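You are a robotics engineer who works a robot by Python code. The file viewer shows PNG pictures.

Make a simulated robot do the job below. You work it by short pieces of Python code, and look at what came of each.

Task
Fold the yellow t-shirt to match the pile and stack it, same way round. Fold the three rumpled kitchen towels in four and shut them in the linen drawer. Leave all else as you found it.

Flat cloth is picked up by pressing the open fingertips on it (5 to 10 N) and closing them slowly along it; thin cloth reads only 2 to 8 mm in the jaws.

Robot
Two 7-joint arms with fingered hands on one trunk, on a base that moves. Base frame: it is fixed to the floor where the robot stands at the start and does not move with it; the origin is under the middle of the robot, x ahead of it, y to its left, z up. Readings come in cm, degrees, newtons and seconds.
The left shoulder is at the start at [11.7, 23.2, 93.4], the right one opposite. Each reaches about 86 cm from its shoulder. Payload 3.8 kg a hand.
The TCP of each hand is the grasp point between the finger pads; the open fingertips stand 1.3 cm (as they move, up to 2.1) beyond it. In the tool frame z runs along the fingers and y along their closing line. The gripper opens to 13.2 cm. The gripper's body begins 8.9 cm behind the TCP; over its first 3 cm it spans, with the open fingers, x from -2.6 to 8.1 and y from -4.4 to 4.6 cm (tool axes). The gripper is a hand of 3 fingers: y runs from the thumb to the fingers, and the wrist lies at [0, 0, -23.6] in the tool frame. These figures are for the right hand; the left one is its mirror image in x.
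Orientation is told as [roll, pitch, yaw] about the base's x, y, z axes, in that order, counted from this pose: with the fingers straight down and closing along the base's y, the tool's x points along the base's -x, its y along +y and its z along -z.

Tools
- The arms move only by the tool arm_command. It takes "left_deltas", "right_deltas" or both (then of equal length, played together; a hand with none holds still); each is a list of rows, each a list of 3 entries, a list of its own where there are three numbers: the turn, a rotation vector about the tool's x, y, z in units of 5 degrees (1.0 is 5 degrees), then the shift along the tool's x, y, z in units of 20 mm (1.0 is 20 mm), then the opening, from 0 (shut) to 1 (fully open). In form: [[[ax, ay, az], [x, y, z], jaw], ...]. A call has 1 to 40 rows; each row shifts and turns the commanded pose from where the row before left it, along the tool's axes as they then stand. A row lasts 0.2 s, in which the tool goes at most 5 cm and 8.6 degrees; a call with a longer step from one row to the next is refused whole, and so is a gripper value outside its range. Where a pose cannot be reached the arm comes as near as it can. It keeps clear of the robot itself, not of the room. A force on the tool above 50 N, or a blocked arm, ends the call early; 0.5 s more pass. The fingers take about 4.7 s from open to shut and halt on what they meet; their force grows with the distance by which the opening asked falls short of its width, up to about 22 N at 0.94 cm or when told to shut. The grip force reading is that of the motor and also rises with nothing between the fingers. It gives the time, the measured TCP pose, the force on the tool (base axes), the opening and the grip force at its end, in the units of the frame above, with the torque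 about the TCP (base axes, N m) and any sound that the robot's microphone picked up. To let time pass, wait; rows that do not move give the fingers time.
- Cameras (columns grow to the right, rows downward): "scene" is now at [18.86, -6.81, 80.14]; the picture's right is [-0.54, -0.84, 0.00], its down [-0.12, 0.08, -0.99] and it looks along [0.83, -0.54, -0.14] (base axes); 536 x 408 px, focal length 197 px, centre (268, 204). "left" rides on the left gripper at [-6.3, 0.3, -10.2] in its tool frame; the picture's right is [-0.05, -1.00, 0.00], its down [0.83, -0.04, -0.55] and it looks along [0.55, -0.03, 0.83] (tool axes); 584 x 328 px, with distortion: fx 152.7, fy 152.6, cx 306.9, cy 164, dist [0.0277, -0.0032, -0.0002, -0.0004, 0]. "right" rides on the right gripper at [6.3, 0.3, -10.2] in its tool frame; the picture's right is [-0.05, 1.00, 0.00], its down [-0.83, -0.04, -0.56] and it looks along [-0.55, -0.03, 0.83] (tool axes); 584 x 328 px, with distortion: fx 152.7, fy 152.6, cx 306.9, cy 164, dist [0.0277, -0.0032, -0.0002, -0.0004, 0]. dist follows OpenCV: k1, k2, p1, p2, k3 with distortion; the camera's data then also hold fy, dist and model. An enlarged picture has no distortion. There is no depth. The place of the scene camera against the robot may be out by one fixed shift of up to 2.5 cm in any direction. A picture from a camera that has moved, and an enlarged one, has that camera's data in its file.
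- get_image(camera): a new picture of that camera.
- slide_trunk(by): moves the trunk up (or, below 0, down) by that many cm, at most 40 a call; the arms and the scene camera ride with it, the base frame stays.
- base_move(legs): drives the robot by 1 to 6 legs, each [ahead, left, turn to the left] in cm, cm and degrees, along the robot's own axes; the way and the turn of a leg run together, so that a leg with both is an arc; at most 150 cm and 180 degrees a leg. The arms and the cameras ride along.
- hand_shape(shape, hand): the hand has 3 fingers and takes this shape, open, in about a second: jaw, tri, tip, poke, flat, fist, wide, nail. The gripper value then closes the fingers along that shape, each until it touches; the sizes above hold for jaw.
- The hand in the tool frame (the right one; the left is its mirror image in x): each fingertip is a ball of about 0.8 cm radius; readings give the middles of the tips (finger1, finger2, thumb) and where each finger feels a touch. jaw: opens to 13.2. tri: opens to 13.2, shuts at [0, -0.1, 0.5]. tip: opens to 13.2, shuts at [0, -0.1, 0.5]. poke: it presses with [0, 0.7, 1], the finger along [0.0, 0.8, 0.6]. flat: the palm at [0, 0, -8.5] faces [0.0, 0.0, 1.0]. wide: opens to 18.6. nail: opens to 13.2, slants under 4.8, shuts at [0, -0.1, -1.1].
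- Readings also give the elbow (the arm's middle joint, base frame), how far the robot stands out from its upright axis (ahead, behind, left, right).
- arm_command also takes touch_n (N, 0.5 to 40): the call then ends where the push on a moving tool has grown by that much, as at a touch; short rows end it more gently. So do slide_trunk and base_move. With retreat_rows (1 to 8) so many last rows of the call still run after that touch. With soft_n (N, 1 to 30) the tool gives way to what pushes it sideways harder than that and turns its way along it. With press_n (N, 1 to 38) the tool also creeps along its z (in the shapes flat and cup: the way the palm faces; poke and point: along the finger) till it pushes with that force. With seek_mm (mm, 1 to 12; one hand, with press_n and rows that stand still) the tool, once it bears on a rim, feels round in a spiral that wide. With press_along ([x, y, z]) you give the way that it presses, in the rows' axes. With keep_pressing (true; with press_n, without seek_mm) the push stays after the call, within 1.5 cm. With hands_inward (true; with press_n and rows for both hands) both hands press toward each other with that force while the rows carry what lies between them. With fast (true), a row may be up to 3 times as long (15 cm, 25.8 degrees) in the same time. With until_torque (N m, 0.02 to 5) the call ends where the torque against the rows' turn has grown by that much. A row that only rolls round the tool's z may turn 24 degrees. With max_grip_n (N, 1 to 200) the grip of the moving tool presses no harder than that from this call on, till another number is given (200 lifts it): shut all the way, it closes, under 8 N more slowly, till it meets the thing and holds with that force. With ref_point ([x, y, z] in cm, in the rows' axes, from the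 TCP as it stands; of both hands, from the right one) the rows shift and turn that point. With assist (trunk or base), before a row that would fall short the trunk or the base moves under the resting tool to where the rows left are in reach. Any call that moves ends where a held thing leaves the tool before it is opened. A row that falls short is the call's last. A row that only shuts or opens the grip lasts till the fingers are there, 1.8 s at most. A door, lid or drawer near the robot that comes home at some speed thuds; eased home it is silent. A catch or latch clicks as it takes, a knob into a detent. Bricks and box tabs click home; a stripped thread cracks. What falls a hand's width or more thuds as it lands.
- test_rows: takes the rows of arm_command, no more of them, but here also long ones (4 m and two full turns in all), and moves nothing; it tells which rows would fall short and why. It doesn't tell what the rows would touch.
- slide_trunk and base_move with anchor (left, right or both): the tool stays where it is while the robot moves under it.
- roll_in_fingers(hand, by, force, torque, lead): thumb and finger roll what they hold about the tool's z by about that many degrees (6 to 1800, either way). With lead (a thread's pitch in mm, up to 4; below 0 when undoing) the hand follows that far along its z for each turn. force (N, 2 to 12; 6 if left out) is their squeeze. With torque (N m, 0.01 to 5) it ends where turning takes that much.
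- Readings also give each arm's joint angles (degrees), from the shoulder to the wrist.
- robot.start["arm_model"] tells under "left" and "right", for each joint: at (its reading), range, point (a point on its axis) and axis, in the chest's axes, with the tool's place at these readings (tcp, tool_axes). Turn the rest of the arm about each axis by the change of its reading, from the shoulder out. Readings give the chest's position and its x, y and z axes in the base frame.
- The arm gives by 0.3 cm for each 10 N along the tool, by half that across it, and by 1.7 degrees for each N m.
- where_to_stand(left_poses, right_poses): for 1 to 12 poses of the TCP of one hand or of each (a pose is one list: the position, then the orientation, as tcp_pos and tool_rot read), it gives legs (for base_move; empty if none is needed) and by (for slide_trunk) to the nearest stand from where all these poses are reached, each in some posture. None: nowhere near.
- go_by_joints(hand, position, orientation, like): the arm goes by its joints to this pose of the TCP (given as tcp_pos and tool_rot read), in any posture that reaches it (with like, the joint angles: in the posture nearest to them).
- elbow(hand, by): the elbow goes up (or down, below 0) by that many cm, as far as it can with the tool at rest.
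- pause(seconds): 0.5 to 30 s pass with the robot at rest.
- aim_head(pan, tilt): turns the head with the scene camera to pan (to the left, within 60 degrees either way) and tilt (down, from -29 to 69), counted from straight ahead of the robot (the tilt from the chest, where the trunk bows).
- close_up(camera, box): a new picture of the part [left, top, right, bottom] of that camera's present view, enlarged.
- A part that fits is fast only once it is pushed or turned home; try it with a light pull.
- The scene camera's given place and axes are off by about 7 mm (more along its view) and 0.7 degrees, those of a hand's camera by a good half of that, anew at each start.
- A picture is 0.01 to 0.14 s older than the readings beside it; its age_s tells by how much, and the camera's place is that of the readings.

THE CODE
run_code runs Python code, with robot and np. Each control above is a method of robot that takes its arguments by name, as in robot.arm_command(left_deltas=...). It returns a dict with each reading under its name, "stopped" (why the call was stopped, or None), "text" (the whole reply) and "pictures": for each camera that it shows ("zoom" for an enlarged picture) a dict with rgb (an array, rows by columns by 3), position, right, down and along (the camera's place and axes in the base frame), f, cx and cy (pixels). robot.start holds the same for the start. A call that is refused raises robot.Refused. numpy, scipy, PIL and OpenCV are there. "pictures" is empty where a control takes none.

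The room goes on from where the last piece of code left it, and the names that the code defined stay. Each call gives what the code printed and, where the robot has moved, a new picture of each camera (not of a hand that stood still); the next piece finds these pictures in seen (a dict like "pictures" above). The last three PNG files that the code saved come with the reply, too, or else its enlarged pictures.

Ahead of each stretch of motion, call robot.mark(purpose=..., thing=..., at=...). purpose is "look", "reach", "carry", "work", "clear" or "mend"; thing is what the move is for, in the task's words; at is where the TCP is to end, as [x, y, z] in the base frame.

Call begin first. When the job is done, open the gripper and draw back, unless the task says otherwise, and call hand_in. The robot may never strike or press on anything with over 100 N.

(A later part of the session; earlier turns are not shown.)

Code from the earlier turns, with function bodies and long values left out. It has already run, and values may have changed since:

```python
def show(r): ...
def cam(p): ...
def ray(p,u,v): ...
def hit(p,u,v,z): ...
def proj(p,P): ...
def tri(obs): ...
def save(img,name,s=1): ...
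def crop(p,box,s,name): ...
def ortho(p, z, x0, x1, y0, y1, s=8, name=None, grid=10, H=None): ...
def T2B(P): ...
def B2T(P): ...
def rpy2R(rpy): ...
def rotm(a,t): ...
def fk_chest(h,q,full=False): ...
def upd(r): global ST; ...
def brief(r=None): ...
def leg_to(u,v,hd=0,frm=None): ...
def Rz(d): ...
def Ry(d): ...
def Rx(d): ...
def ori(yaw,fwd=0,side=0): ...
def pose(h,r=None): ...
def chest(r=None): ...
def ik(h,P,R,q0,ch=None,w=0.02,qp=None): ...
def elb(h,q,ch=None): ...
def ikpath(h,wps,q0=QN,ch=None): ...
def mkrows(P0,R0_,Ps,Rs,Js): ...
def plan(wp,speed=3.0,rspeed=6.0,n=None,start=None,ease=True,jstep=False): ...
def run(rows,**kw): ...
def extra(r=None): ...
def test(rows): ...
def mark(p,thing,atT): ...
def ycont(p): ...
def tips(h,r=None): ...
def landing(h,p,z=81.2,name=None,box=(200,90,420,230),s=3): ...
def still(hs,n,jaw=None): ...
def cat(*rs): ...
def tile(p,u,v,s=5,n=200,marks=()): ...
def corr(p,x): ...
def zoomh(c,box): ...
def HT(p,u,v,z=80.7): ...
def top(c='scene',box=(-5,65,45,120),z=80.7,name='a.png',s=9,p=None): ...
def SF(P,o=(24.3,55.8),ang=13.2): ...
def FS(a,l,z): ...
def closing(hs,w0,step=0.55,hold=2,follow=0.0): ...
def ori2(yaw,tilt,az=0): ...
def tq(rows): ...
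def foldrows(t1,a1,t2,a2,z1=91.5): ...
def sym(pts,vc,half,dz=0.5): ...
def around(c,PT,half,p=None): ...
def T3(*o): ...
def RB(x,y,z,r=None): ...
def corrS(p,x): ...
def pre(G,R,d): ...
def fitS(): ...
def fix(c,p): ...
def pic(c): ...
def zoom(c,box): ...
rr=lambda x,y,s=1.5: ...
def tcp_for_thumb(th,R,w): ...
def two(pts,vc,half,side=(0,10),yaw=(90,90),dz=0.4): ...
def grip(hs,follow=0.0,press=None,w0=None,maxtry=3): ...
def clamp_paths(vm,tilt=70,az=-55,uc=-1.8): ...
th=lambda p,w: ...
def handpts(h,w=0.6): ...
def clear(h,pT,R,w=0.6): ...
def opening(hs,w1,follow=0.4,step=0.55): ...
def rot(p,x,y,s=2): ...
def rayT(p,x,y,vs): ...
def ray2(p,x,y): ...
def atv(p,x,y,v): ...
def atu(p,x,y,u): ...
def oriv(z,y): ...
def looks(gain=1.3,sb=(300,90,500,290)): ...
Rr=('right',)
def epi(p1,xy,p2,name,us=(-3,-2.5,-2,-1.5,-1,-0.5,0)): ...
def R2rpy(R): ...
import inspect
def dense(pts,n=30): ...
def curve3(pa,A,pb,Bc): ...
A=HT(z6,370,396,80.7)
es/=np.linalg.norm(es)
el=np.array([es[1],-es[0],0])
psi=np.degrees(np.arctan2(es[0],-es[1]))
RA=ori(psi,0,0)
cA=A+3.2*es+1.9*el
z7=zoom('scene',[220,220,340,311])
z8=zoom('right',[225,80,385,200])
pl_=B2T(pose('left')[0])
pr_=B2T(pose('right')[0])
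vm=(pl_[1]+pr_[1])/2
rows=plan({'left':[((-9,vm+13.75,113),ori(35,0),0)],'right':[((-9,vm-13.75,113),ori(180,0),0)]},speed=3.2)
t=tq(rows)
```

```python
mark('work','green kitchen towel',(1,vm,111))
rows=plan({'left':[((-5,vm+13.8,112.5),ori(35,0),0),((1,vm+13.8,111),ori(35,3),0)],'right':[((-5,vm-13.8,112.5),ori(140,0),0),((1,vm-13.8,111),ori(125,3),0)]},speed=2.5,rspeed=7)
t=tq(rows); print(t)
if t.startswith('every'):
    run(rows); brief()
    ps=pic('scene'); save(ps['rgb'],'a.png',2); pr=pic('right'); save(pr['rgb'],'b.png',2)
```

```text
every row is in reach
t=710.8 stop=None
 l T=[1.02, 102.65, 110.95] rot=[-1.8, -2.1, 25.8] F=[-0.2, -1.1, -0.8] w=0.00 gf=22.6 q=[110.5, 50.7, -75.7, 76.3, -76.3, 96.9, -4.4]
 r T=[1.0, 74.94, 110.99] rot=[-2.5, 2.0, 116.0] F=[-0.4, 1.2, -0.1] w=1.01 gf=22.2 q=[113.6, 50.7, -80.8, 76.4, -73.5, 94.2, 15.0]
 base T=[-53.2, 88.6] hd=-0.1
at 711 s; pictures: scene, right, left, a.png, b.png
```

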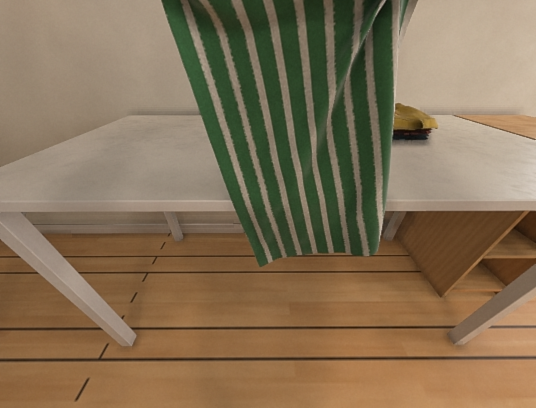

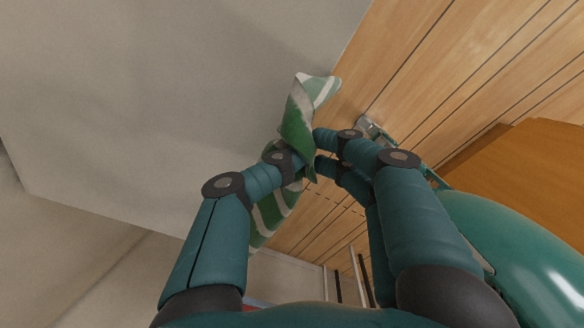

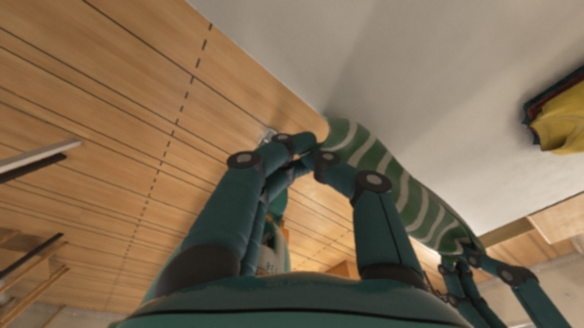

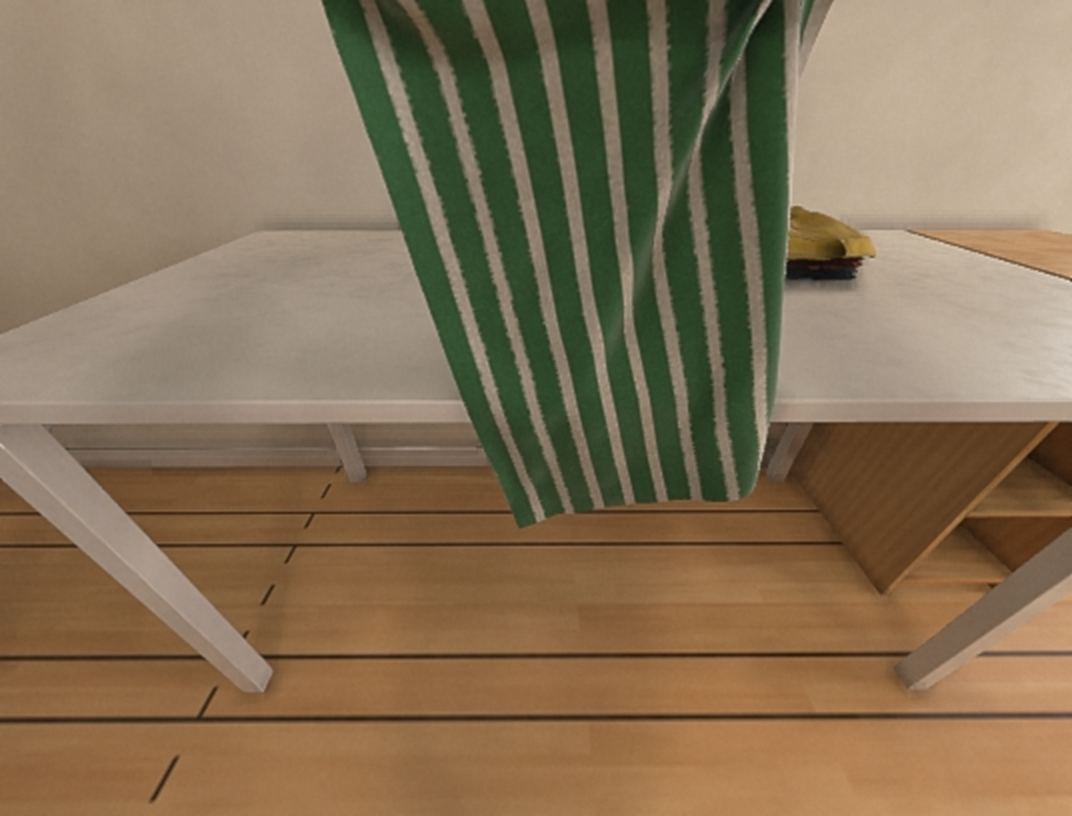

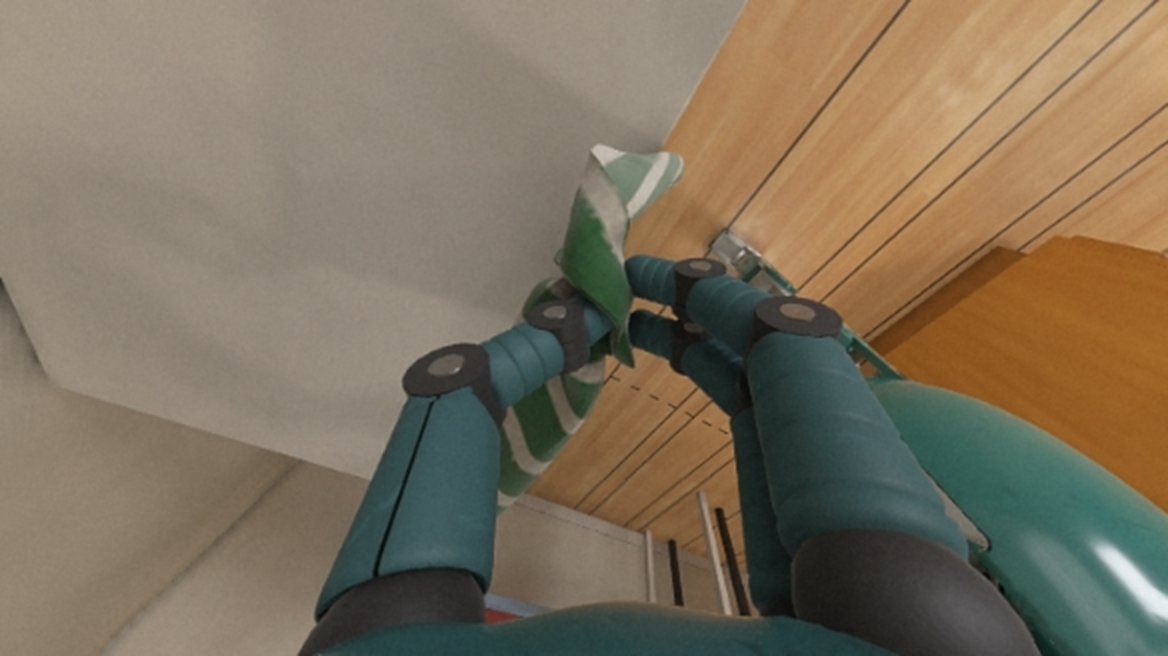

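```python
z7=zoom('scene',[320,120,440,270]); z8=zoom('right',[270,55,370,125]); z9=zoom('left',[310,100,520,280])
save(z7['rgb'],'a.png',2); save(z8['rgb'],'b.png',2); save(z9['rgb'],'c.png',2)
```

```text
at 712 s; pictures: a.png, b.png, c.png
```

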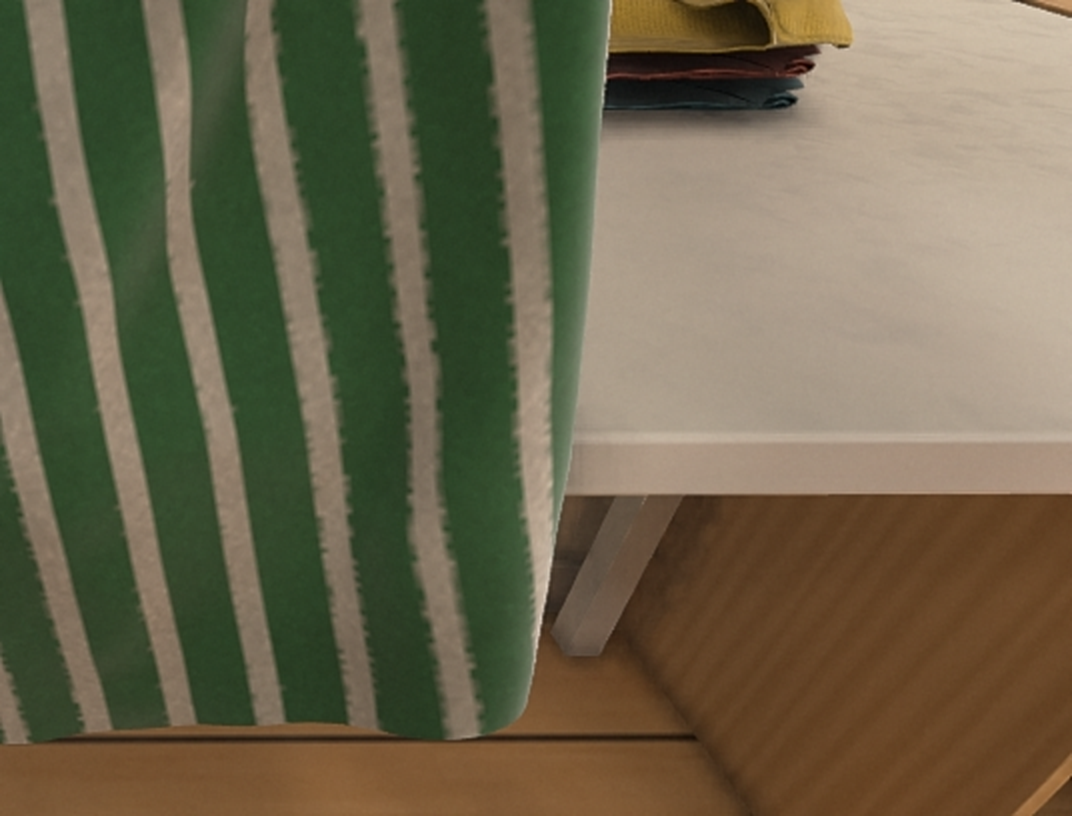

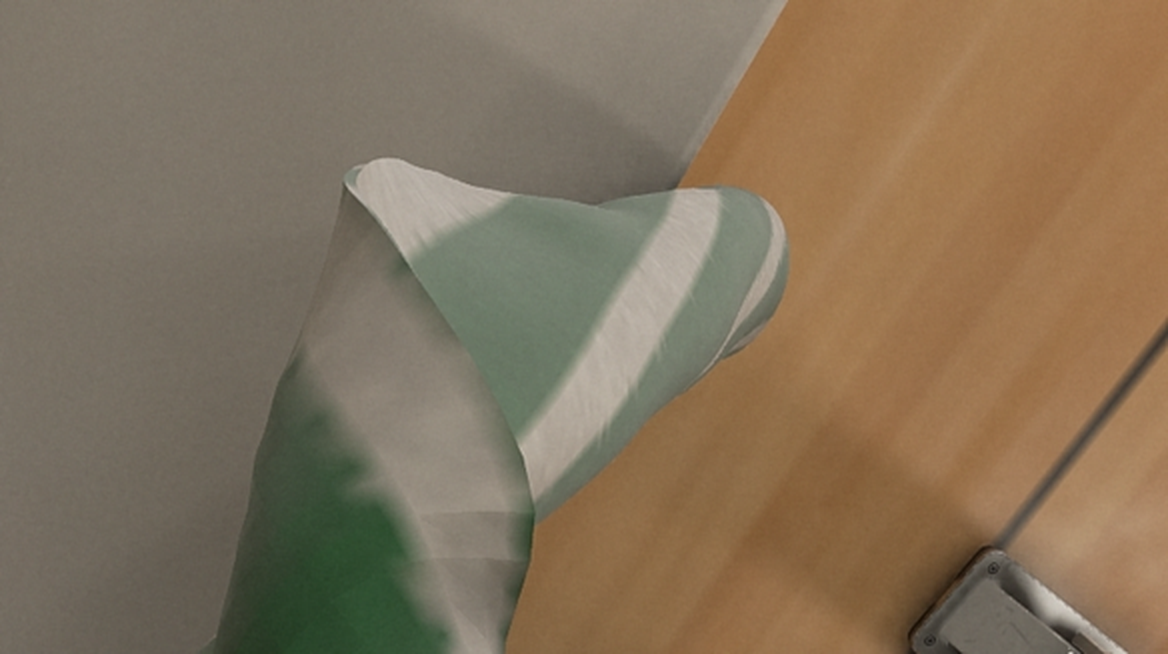

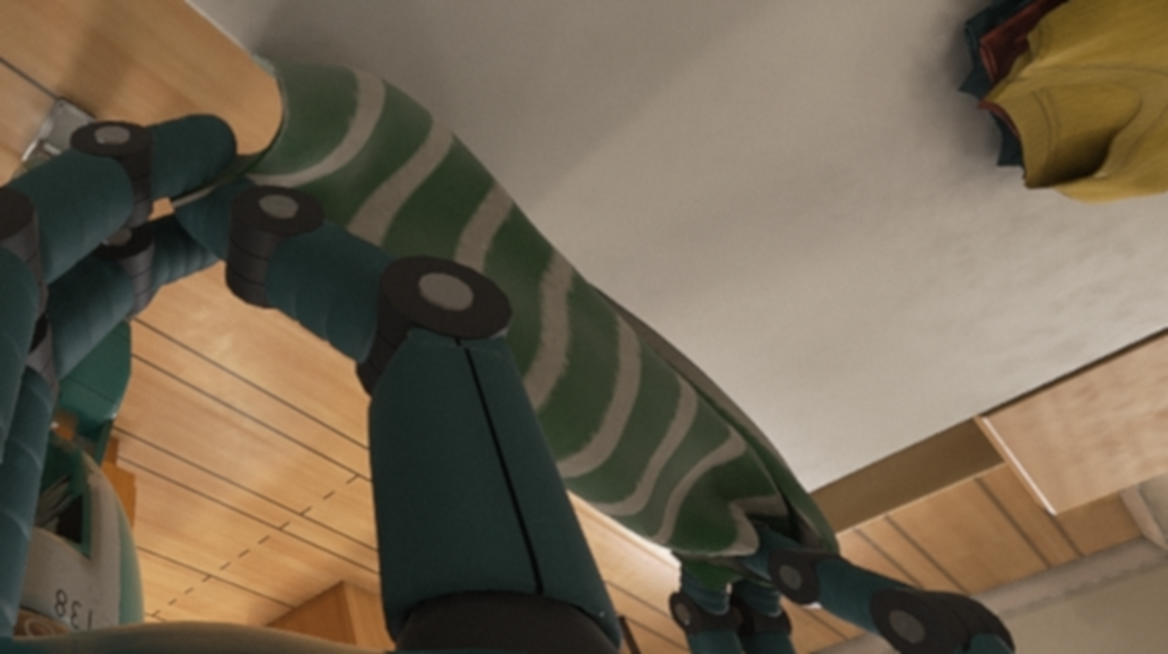

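```python
mark('mend','green kitchen towel',(-8,vm,111))
rows=plan({'left':[((-8,vm+13.8,111),ori(35,0),0)],'right':[((-8,vm-13.8,111),ori(95,0),0)]},speed=2.5,rspeed=7)
t=tq(rows); print(t)
if t.startswith('every'):
    run(rows); brief()
    ps=pic('scene'); save(ps['rgb'],'a.png',2); pr=pic('right'); save(pr['rgb'],'b.png',2)
```

```text
every row is in reach
t=713.9 stop=None
 l T=[-8.0, 102.6, 110.98] rot=[-0.2, -0.1, 25.8] F=[-0.2, -1.1, -0.6] w=0.00 gf=22.4 q=[110.7, 59.5, -74.1, 98.2, -70.1, 96.4, 9.3]
 r T=[-8.03, 75.1, 111.07] rot=[-0.1, -0.2, 85.4] F=[-0.3, 1.2, -0.7] w=0.97 gf=22.0 q=[115.6, 59.8, -80.9, 97.8, -66.9, 92.6, 58.2]
 base T=[-53.2, 88.6] hd=-0.1
at 714 s; pictures: scene, right, left, a.png, b.png
```

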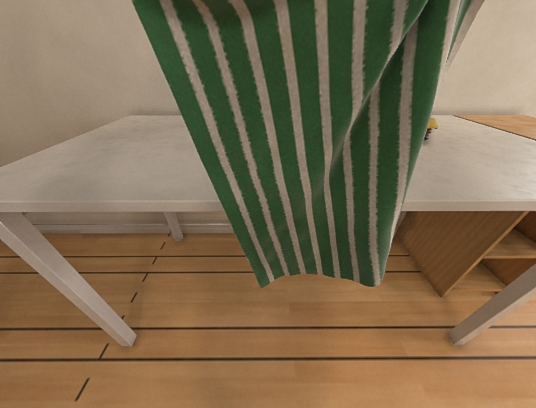

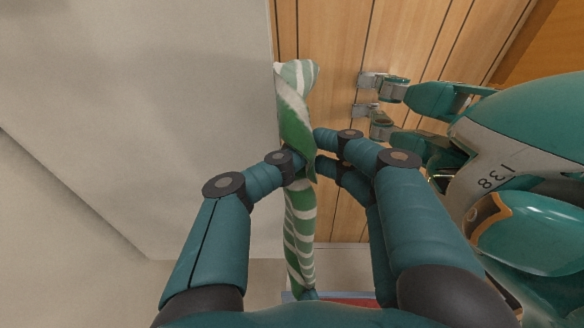

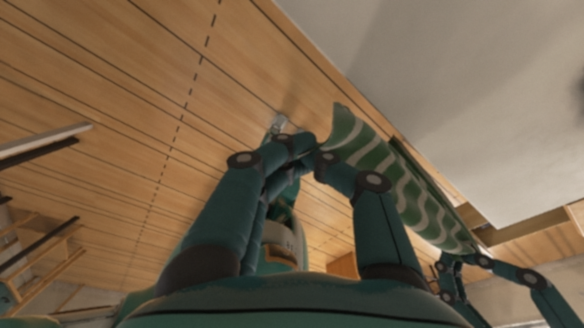

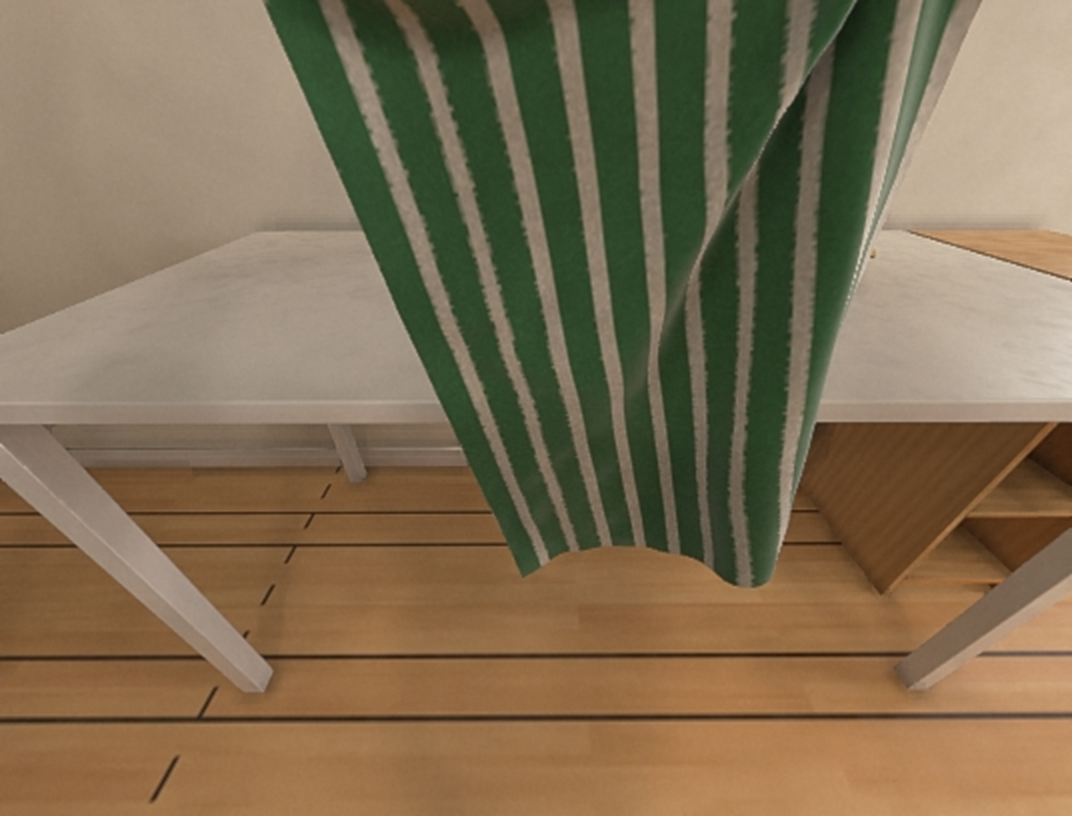

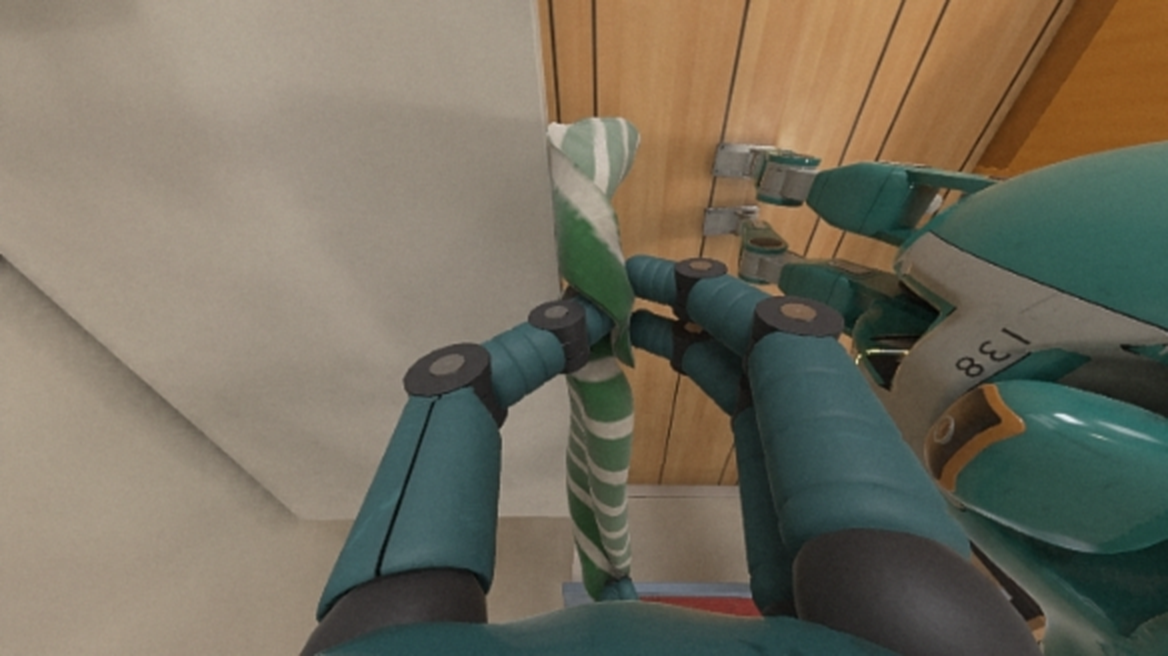

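```python
mark('work','green kitchen towel',(5,vm+10,100))
def both(u,v,z,Rl,Rr_,hw=13.8): return ((u,v+hw,z),Rl,0),((u,v-hw,z),Rr_,0)
W=[both(-6,vm-0.5,101,ori(35,0),ori(95,0)),both(-2,vm+2.5,99.5,ori(35,0),ori(95,0)),both(2,vm+8,99.5,ori(35,0),ori(95,0)),both(5.5,vm+11,99.5,ori(35,0),ori(95,0))]
rows=plan({'left':[w[0] for w in W],'right':[w[1] for w in W]},speed=2.2)
t=tq(rows); print(t)
if t.startswith('every'):
    run(rows); brief()
    ps=pic('scene'); save(ps['rgb'],'a.png',2); pr=pic('right'); save(pr['rgb'],'b.png',2)
```

```text
every row is in reach
t=717.7 stop=None
 l T=[5.45, 113.65, 99.54] rot=[0.2, 0.1, 25.8] F=[-0.6, -1.7, -0.7] w=0.00 gf=22.0 q=[98.3, 54.4, -79.7, 66.7, -80.6, 89.2, -22.0]
 r T=[5.44, 86.07, 99.34] rot=[0.3, -0.2, 86.1] F=[-0.2, 1.5, -0.6] w=0.97 gf=22.0 q=[108.0, 24.8, -85.9, 48.8, -75.0, 87.3, 40.0]
 base T=[-53.2, 88.6] hd=-0.1
at 718 s; pictures: scene, right, left, a.png, b.png
```

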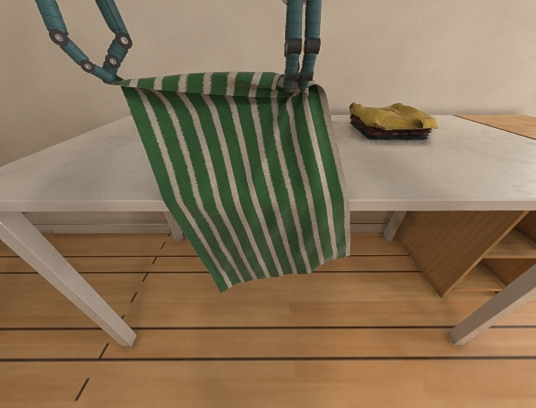

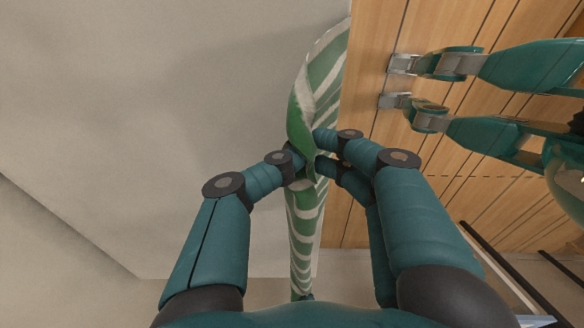

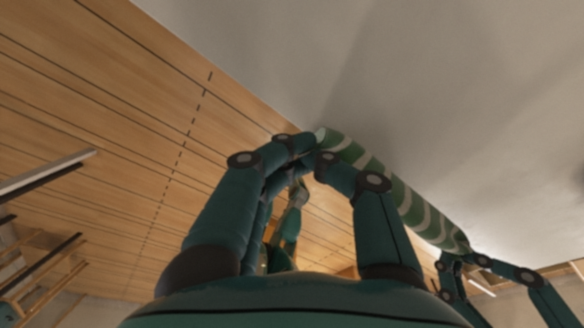

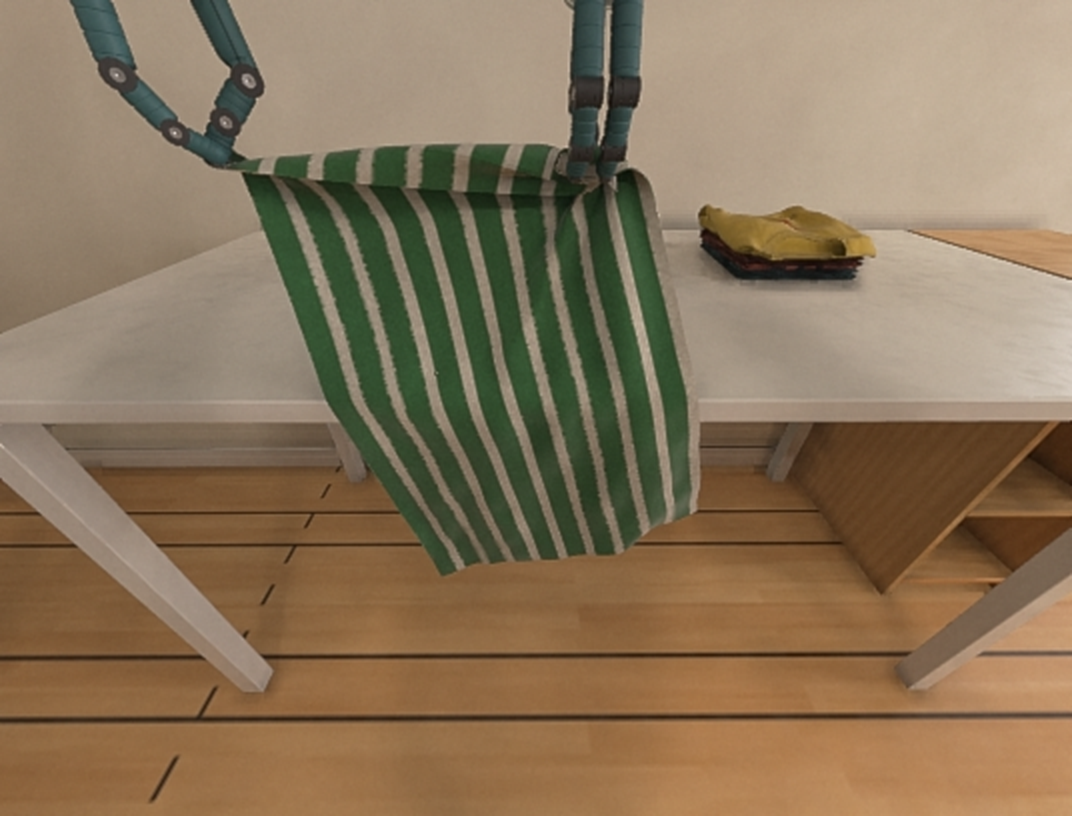

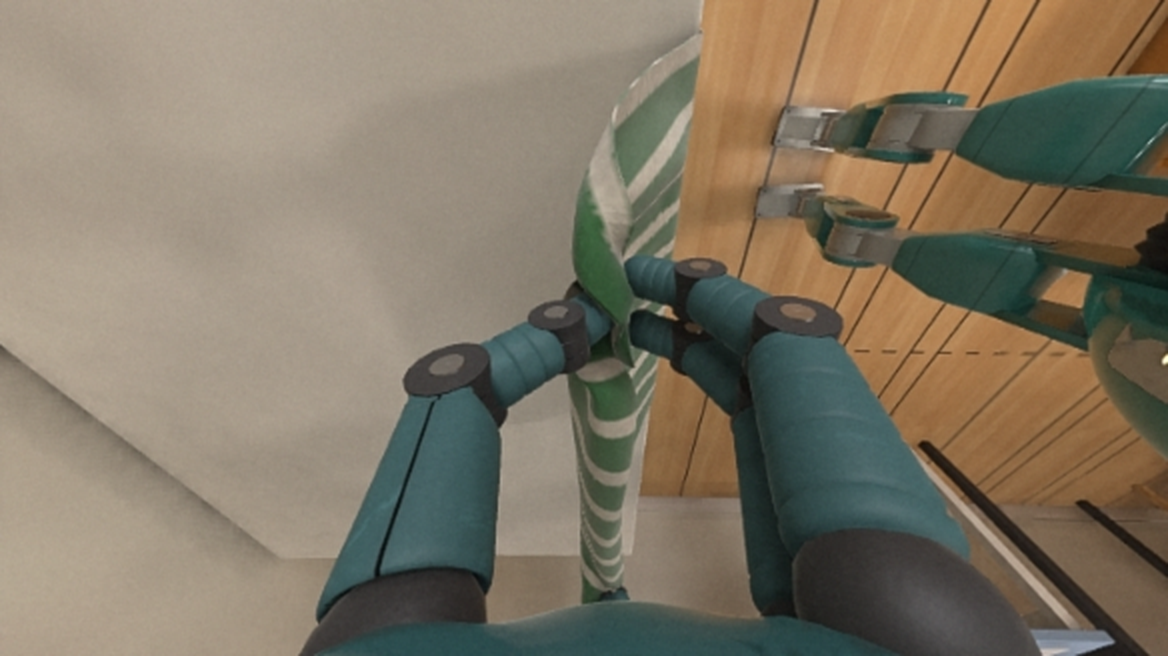

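```python
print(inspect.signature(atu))
for n,p in [('L edge',(330,404)),('R edge',(697,403)),('L low',(444,574)),('R low',(697,512)),('mid low',(560,556))]:
    print(n,np.round(atu(ps,p[0]/2,p[1]/2,-0.5),1),np.round(atu(ps,p[0]/2,p[1]/2,-2.5),1))
z7=zoom('scene',[100,50,360,200]); save(z7['rgb'],'a.png',2)
```

```text
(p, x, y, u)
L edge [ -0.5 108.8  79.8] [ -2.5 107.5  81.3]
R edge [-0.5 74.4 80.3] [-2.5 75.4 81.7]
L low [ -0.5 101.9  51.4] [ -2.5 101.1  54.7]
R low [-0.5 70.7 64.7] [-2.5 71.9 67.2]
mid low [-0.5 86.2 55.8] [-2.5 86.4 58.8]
at 720 s; pictures: a.png
```

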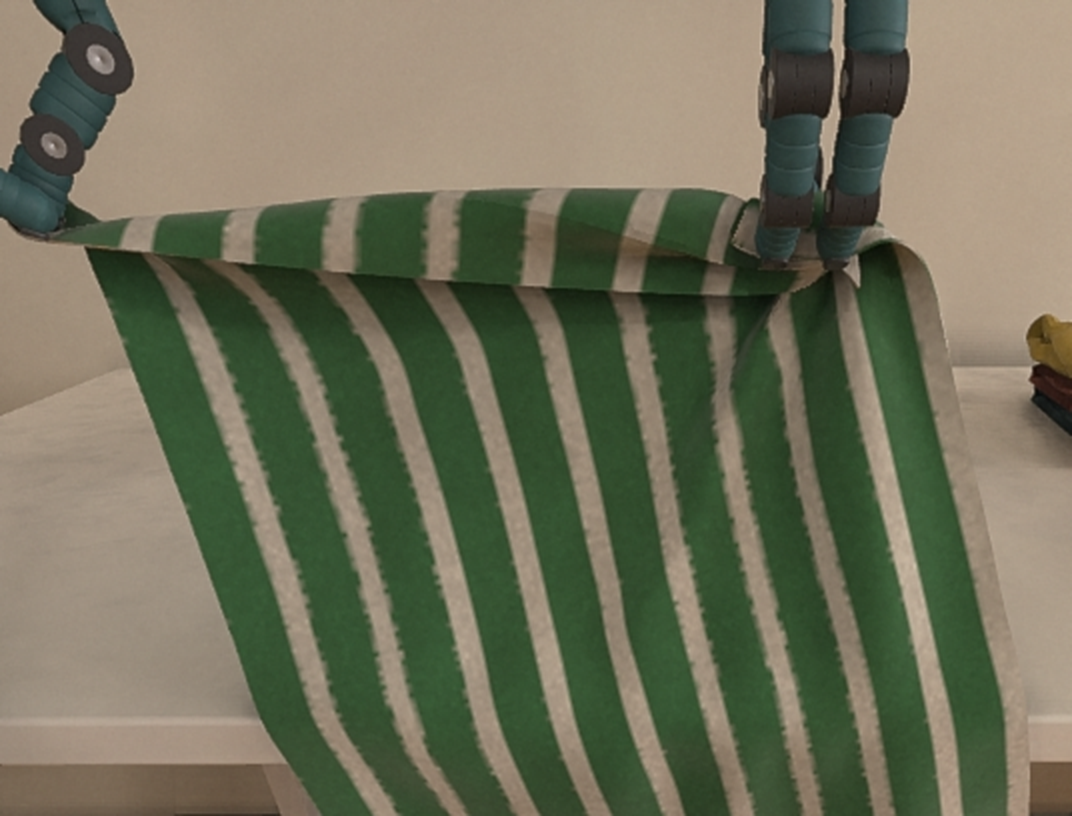

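```python
mark('work','green kitchen towel',(28,94,101))
rows=plan({'left':[((8.5,107.8,100.5),ori(35,8),0)],'right':[((7.5,80.5,100.0),ori(95,8),0)]},speed=2.0)
t=tq(rows); print(t)
if t.startswith('every'):
    run(rows); brief()
    upd(robot.base_move(legs=[leg_to(-34,88.6,0)])); brief()
    upd(robot.aim_head(pan=5,tilt=52))
    ps=pic('scene'); save(ps['rgb'],'a.png',2); print(B2T(ps['position']))
```

```text
every row is in reach
t=721.5 stop=None
 l T=[8.52, 107.76, 100.57] rot=[-4.7, -6.8, 26.1] F=[-0.3, -1.1, -0.6] w=0.00 gf=21.9 q=[100.6, 49.1, -79.5, 67.4, -85.7, 83.3, -15.1]
 r T=[7.49, 80.44, 100.07] rot=[-7.9, 1.2, 85.8] F=[-0.3, 1.3, -0.9] w=0.97 gf=21.7 q=[107.6, 36.2, -87.5, 62.9, -80.7, 80.3, 43.3]
 base T=[-53.2, 88.6] hd=-0.1
t=723.6 stop=None
 l T=[27.66, 107.68, 100.64] rot=[-4.8, -6.8, 26.1] F=[-0.4, -1.1, -0.4] w=0.00 gf=22.5 q=[100.6, 49.1, -79.5, 67.4, -85.7, 83.3, -15.1]
 r T=[26.58, 80.38, 100.18] rot=[-7.9, 1.2, 85.7] F=[-0.3, 0.9, -0.4] w=1.01 gf=21.9 q=[107.6, 36.1, -87.5, 62.8, -80.6, 80.4, 43.3]
 base T=[-34.0, 88.6] hd=0.0
[-13.15  90.07  98.49]
at 725 s; pictures: scene, right, left, a.png
```

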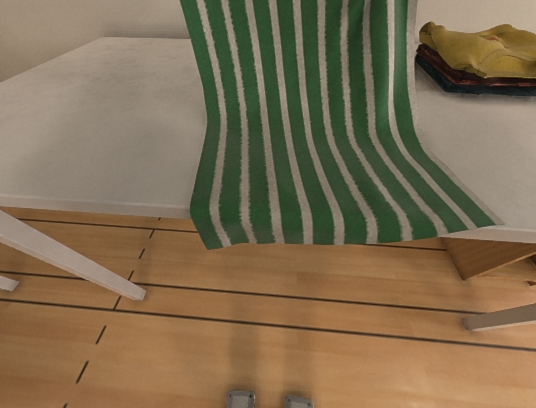

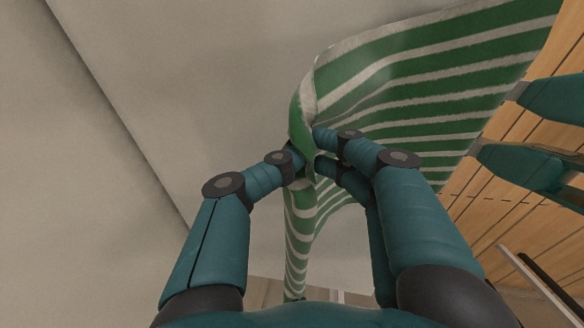

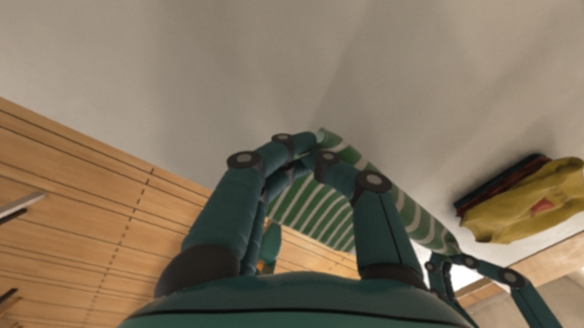

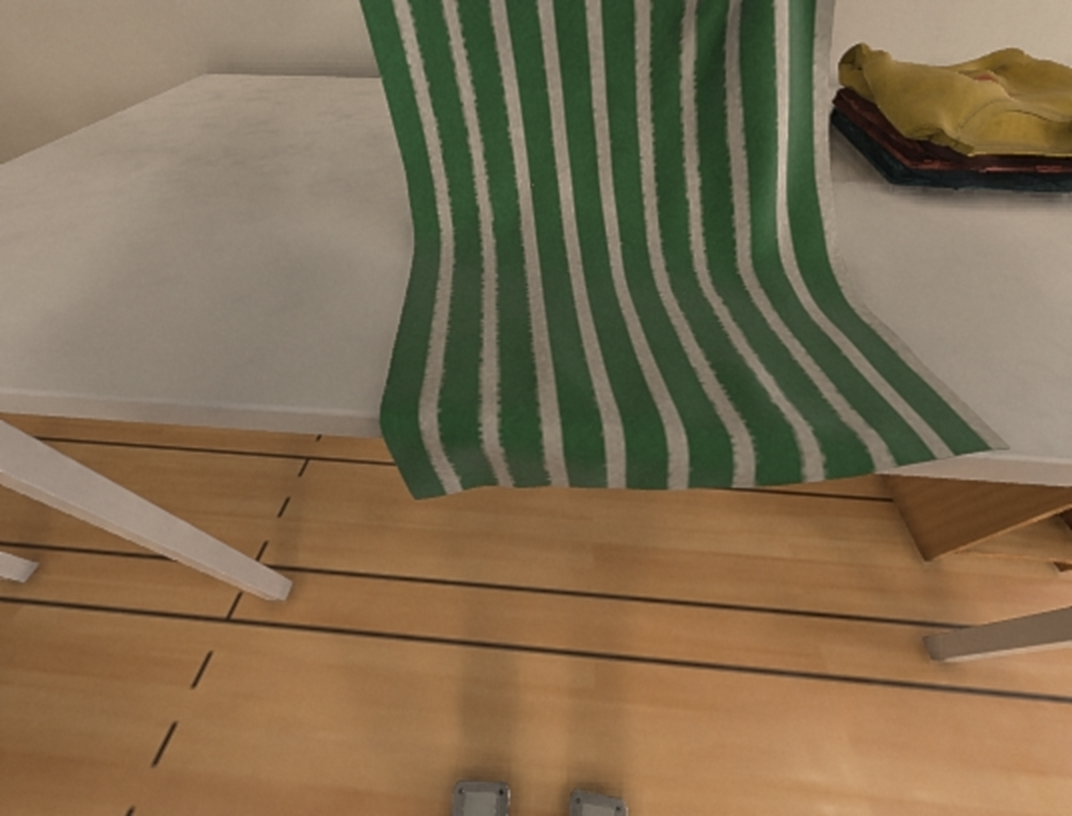

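```python
ortho(ps,80.6,-10,40,55,115,s=12,name='o.png',H=T2B,grid=5)
for n,p in [('R low',(1008,448)),('R hem1',(860,305)),('R hem2',(835,260)),('L edge',(380,412)),('L hem1',(400,320)),('L hem2',(413,245))]:
    print(n,HT(ps,p[0]/2,p[1]/2,80.6).round(1))
for u_ in (-0.5,-1.5,-2.5): print(np.round(atu(ps,416/2,499/2,u_),1))
pr=pic('right'); pl=pic('left')
z8=zoom('right',[280,0,584,200]); save(z8['rgb'],'b.png',2)
```

```text
R low [ 0.4 66.  80.6]
R hem1 [12.4 68.9 80.6]
R hem2 [18.3 68.5 80.6]
L edge [ -0.4 100.2  80.6]
L hem1 [  7.6 101.5  80.6]
L hem2 [ 17.3 103.4  80.6]
[ -0.5 100.8  69.3]
[-1.5 99.9 71.6]
[-2.5 99.1 73.9]
at 725 s; pictures: o.png, b.png
```

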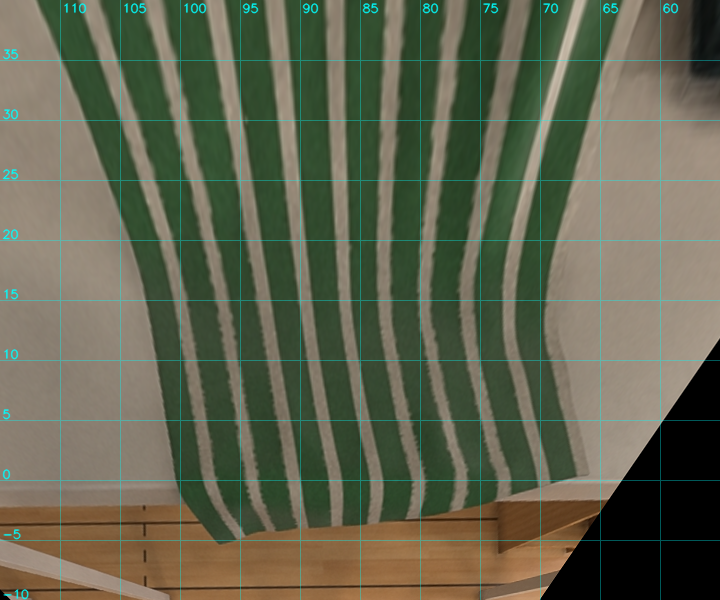

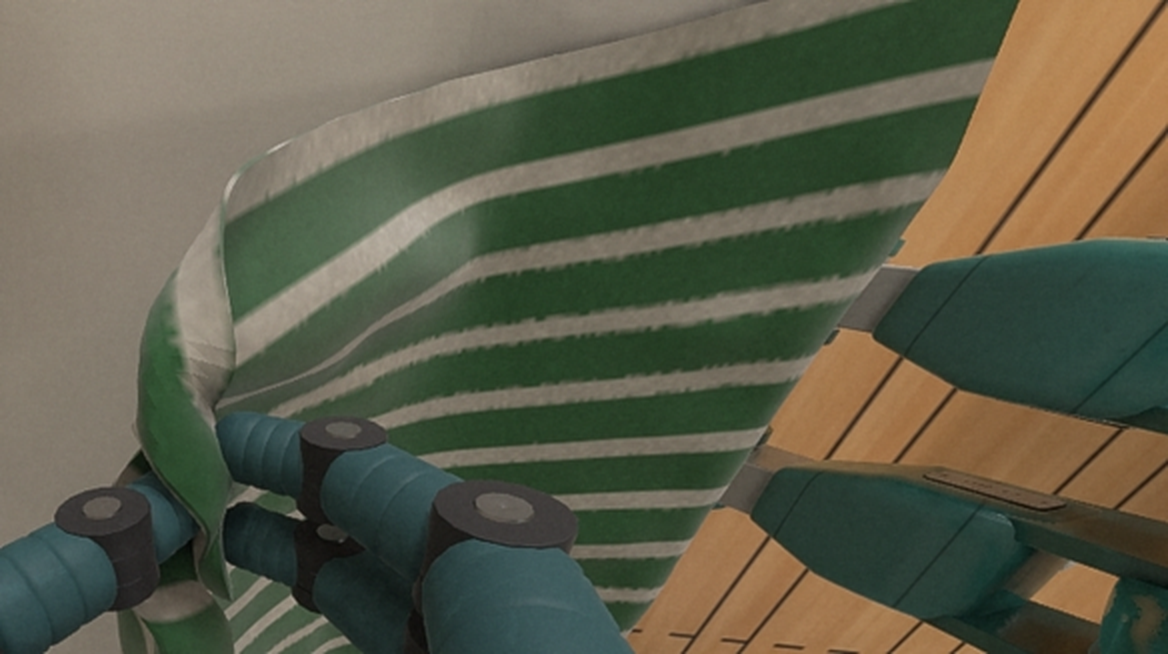

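```python
mark('work','green kitchen towel',(27,86,100.5))
rows=plan({'left':[((29.0,99.3,100.6),ori(33,8),0)],'right':[((25.0,72.3,100.0),ori(95,8),0)]},speed=1.5)
t=tq(rows); print(t)
if t.startswith('every'):
    run(rows); brief()
    ps=pic('scene'); save(ps['rgb'],'a.png',2); ortho(ps,80.6,-10,40,55,115,s=12,name='o.png',H=T2B,grid=5)
```

```text
every row is in reach
t=726.9 stop=None
 l T=[28.97, 99.34, 100.64] rot=[-4.2, -6.8, 23.9] F=[-0.4, -0.8, -0.4] w=0.00 gf=22.5 q=[103.6, 35.9, -79.6, 56.2, -86.2, 84.6, -14.9]
 r T=[25.01, 72.28, 100.08] rot=[-8.0, 0.7, 85.7] F=[0.0, 0.8, -0.7] w=1.01 gf=22.1 q=[105.0, 50.1, -87.2, 75.7, -81.3, 78.8, 41.8]
 base T=[-33.9, 88.6] hd=0.0
at 727 s; pictures: scene, right, left, a.png, o.png
```

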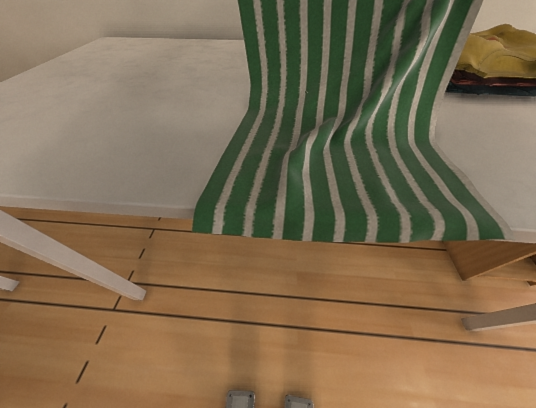

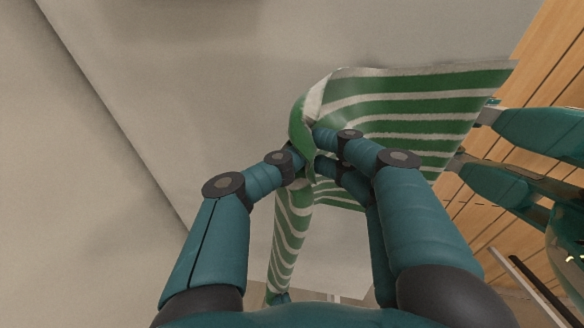

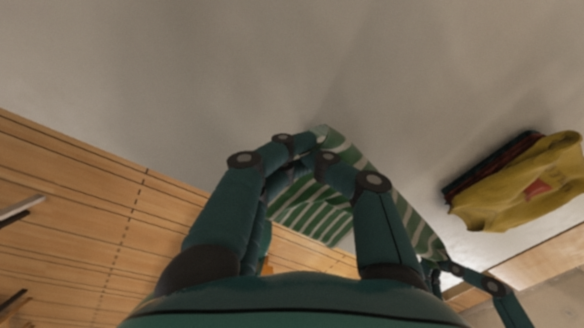

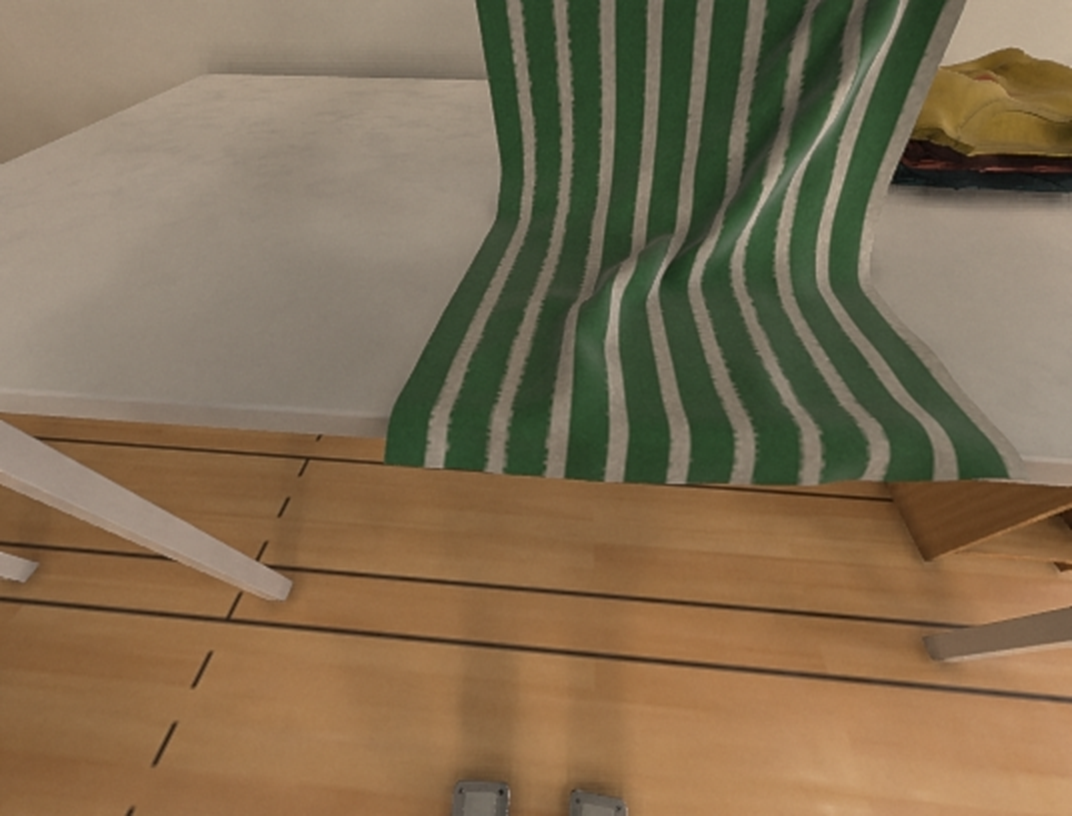

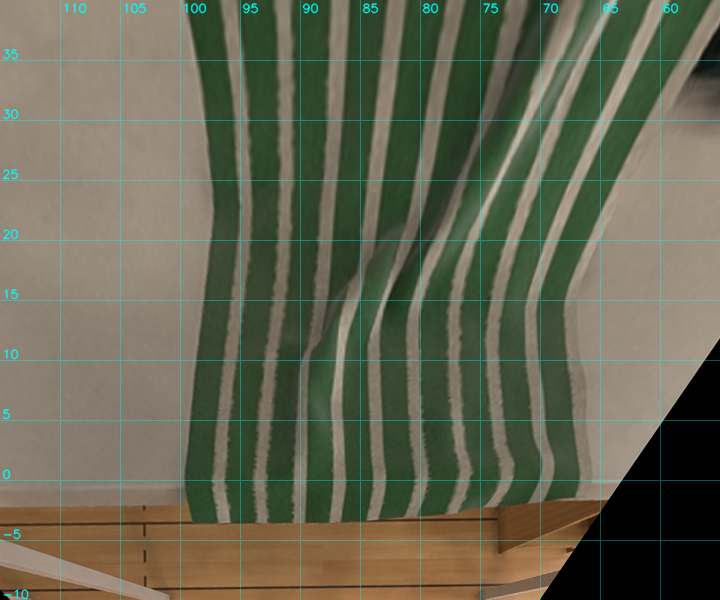

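```python
mark('work','green kitchen towel',(26.5,90,100))
rows=plan({'left':[((27.5,104.0,100.6),ori(33,8),0)],'right':[((24.5,76.7,99.3),ori(95,8),0)]},speed=1.5)
t=tq(rows); print(t)
if t.startswith('every'):
    run(rows); brief()
    ps=pic('scene'); save(ps['rgb'],'a.png',2); ortho(ps,80.6,-10,40,55,115,s=12,name='o.png',H=T2B,grid=5)
```

```text
every row is in reach
t=728.6 stop=None
 l T=[27.56, 103.96, 100.59] rot=[-4.7, -6.7, 24.3] F=[-0.4, -1.2, -0.7] w=0.00 gf=22.7 q=[101.5, 45.0, -79.1, 66.3, -86.1, 83.8, -13.8]
 r T=[24.54, 76.71, 99.28] rot=[-7.9, 0.8, 85.7] F=[-0.2, 1.0, -0.5] w=1.01 gf=21.8 q=[105.6, 44.7, -87.2, 74.6, -82.0, 78.6, 46.3]
 base T=[-33.9, 88.6] hd=0.0
at 729 s; pictures: scene, right, left, a.png, o.png
```

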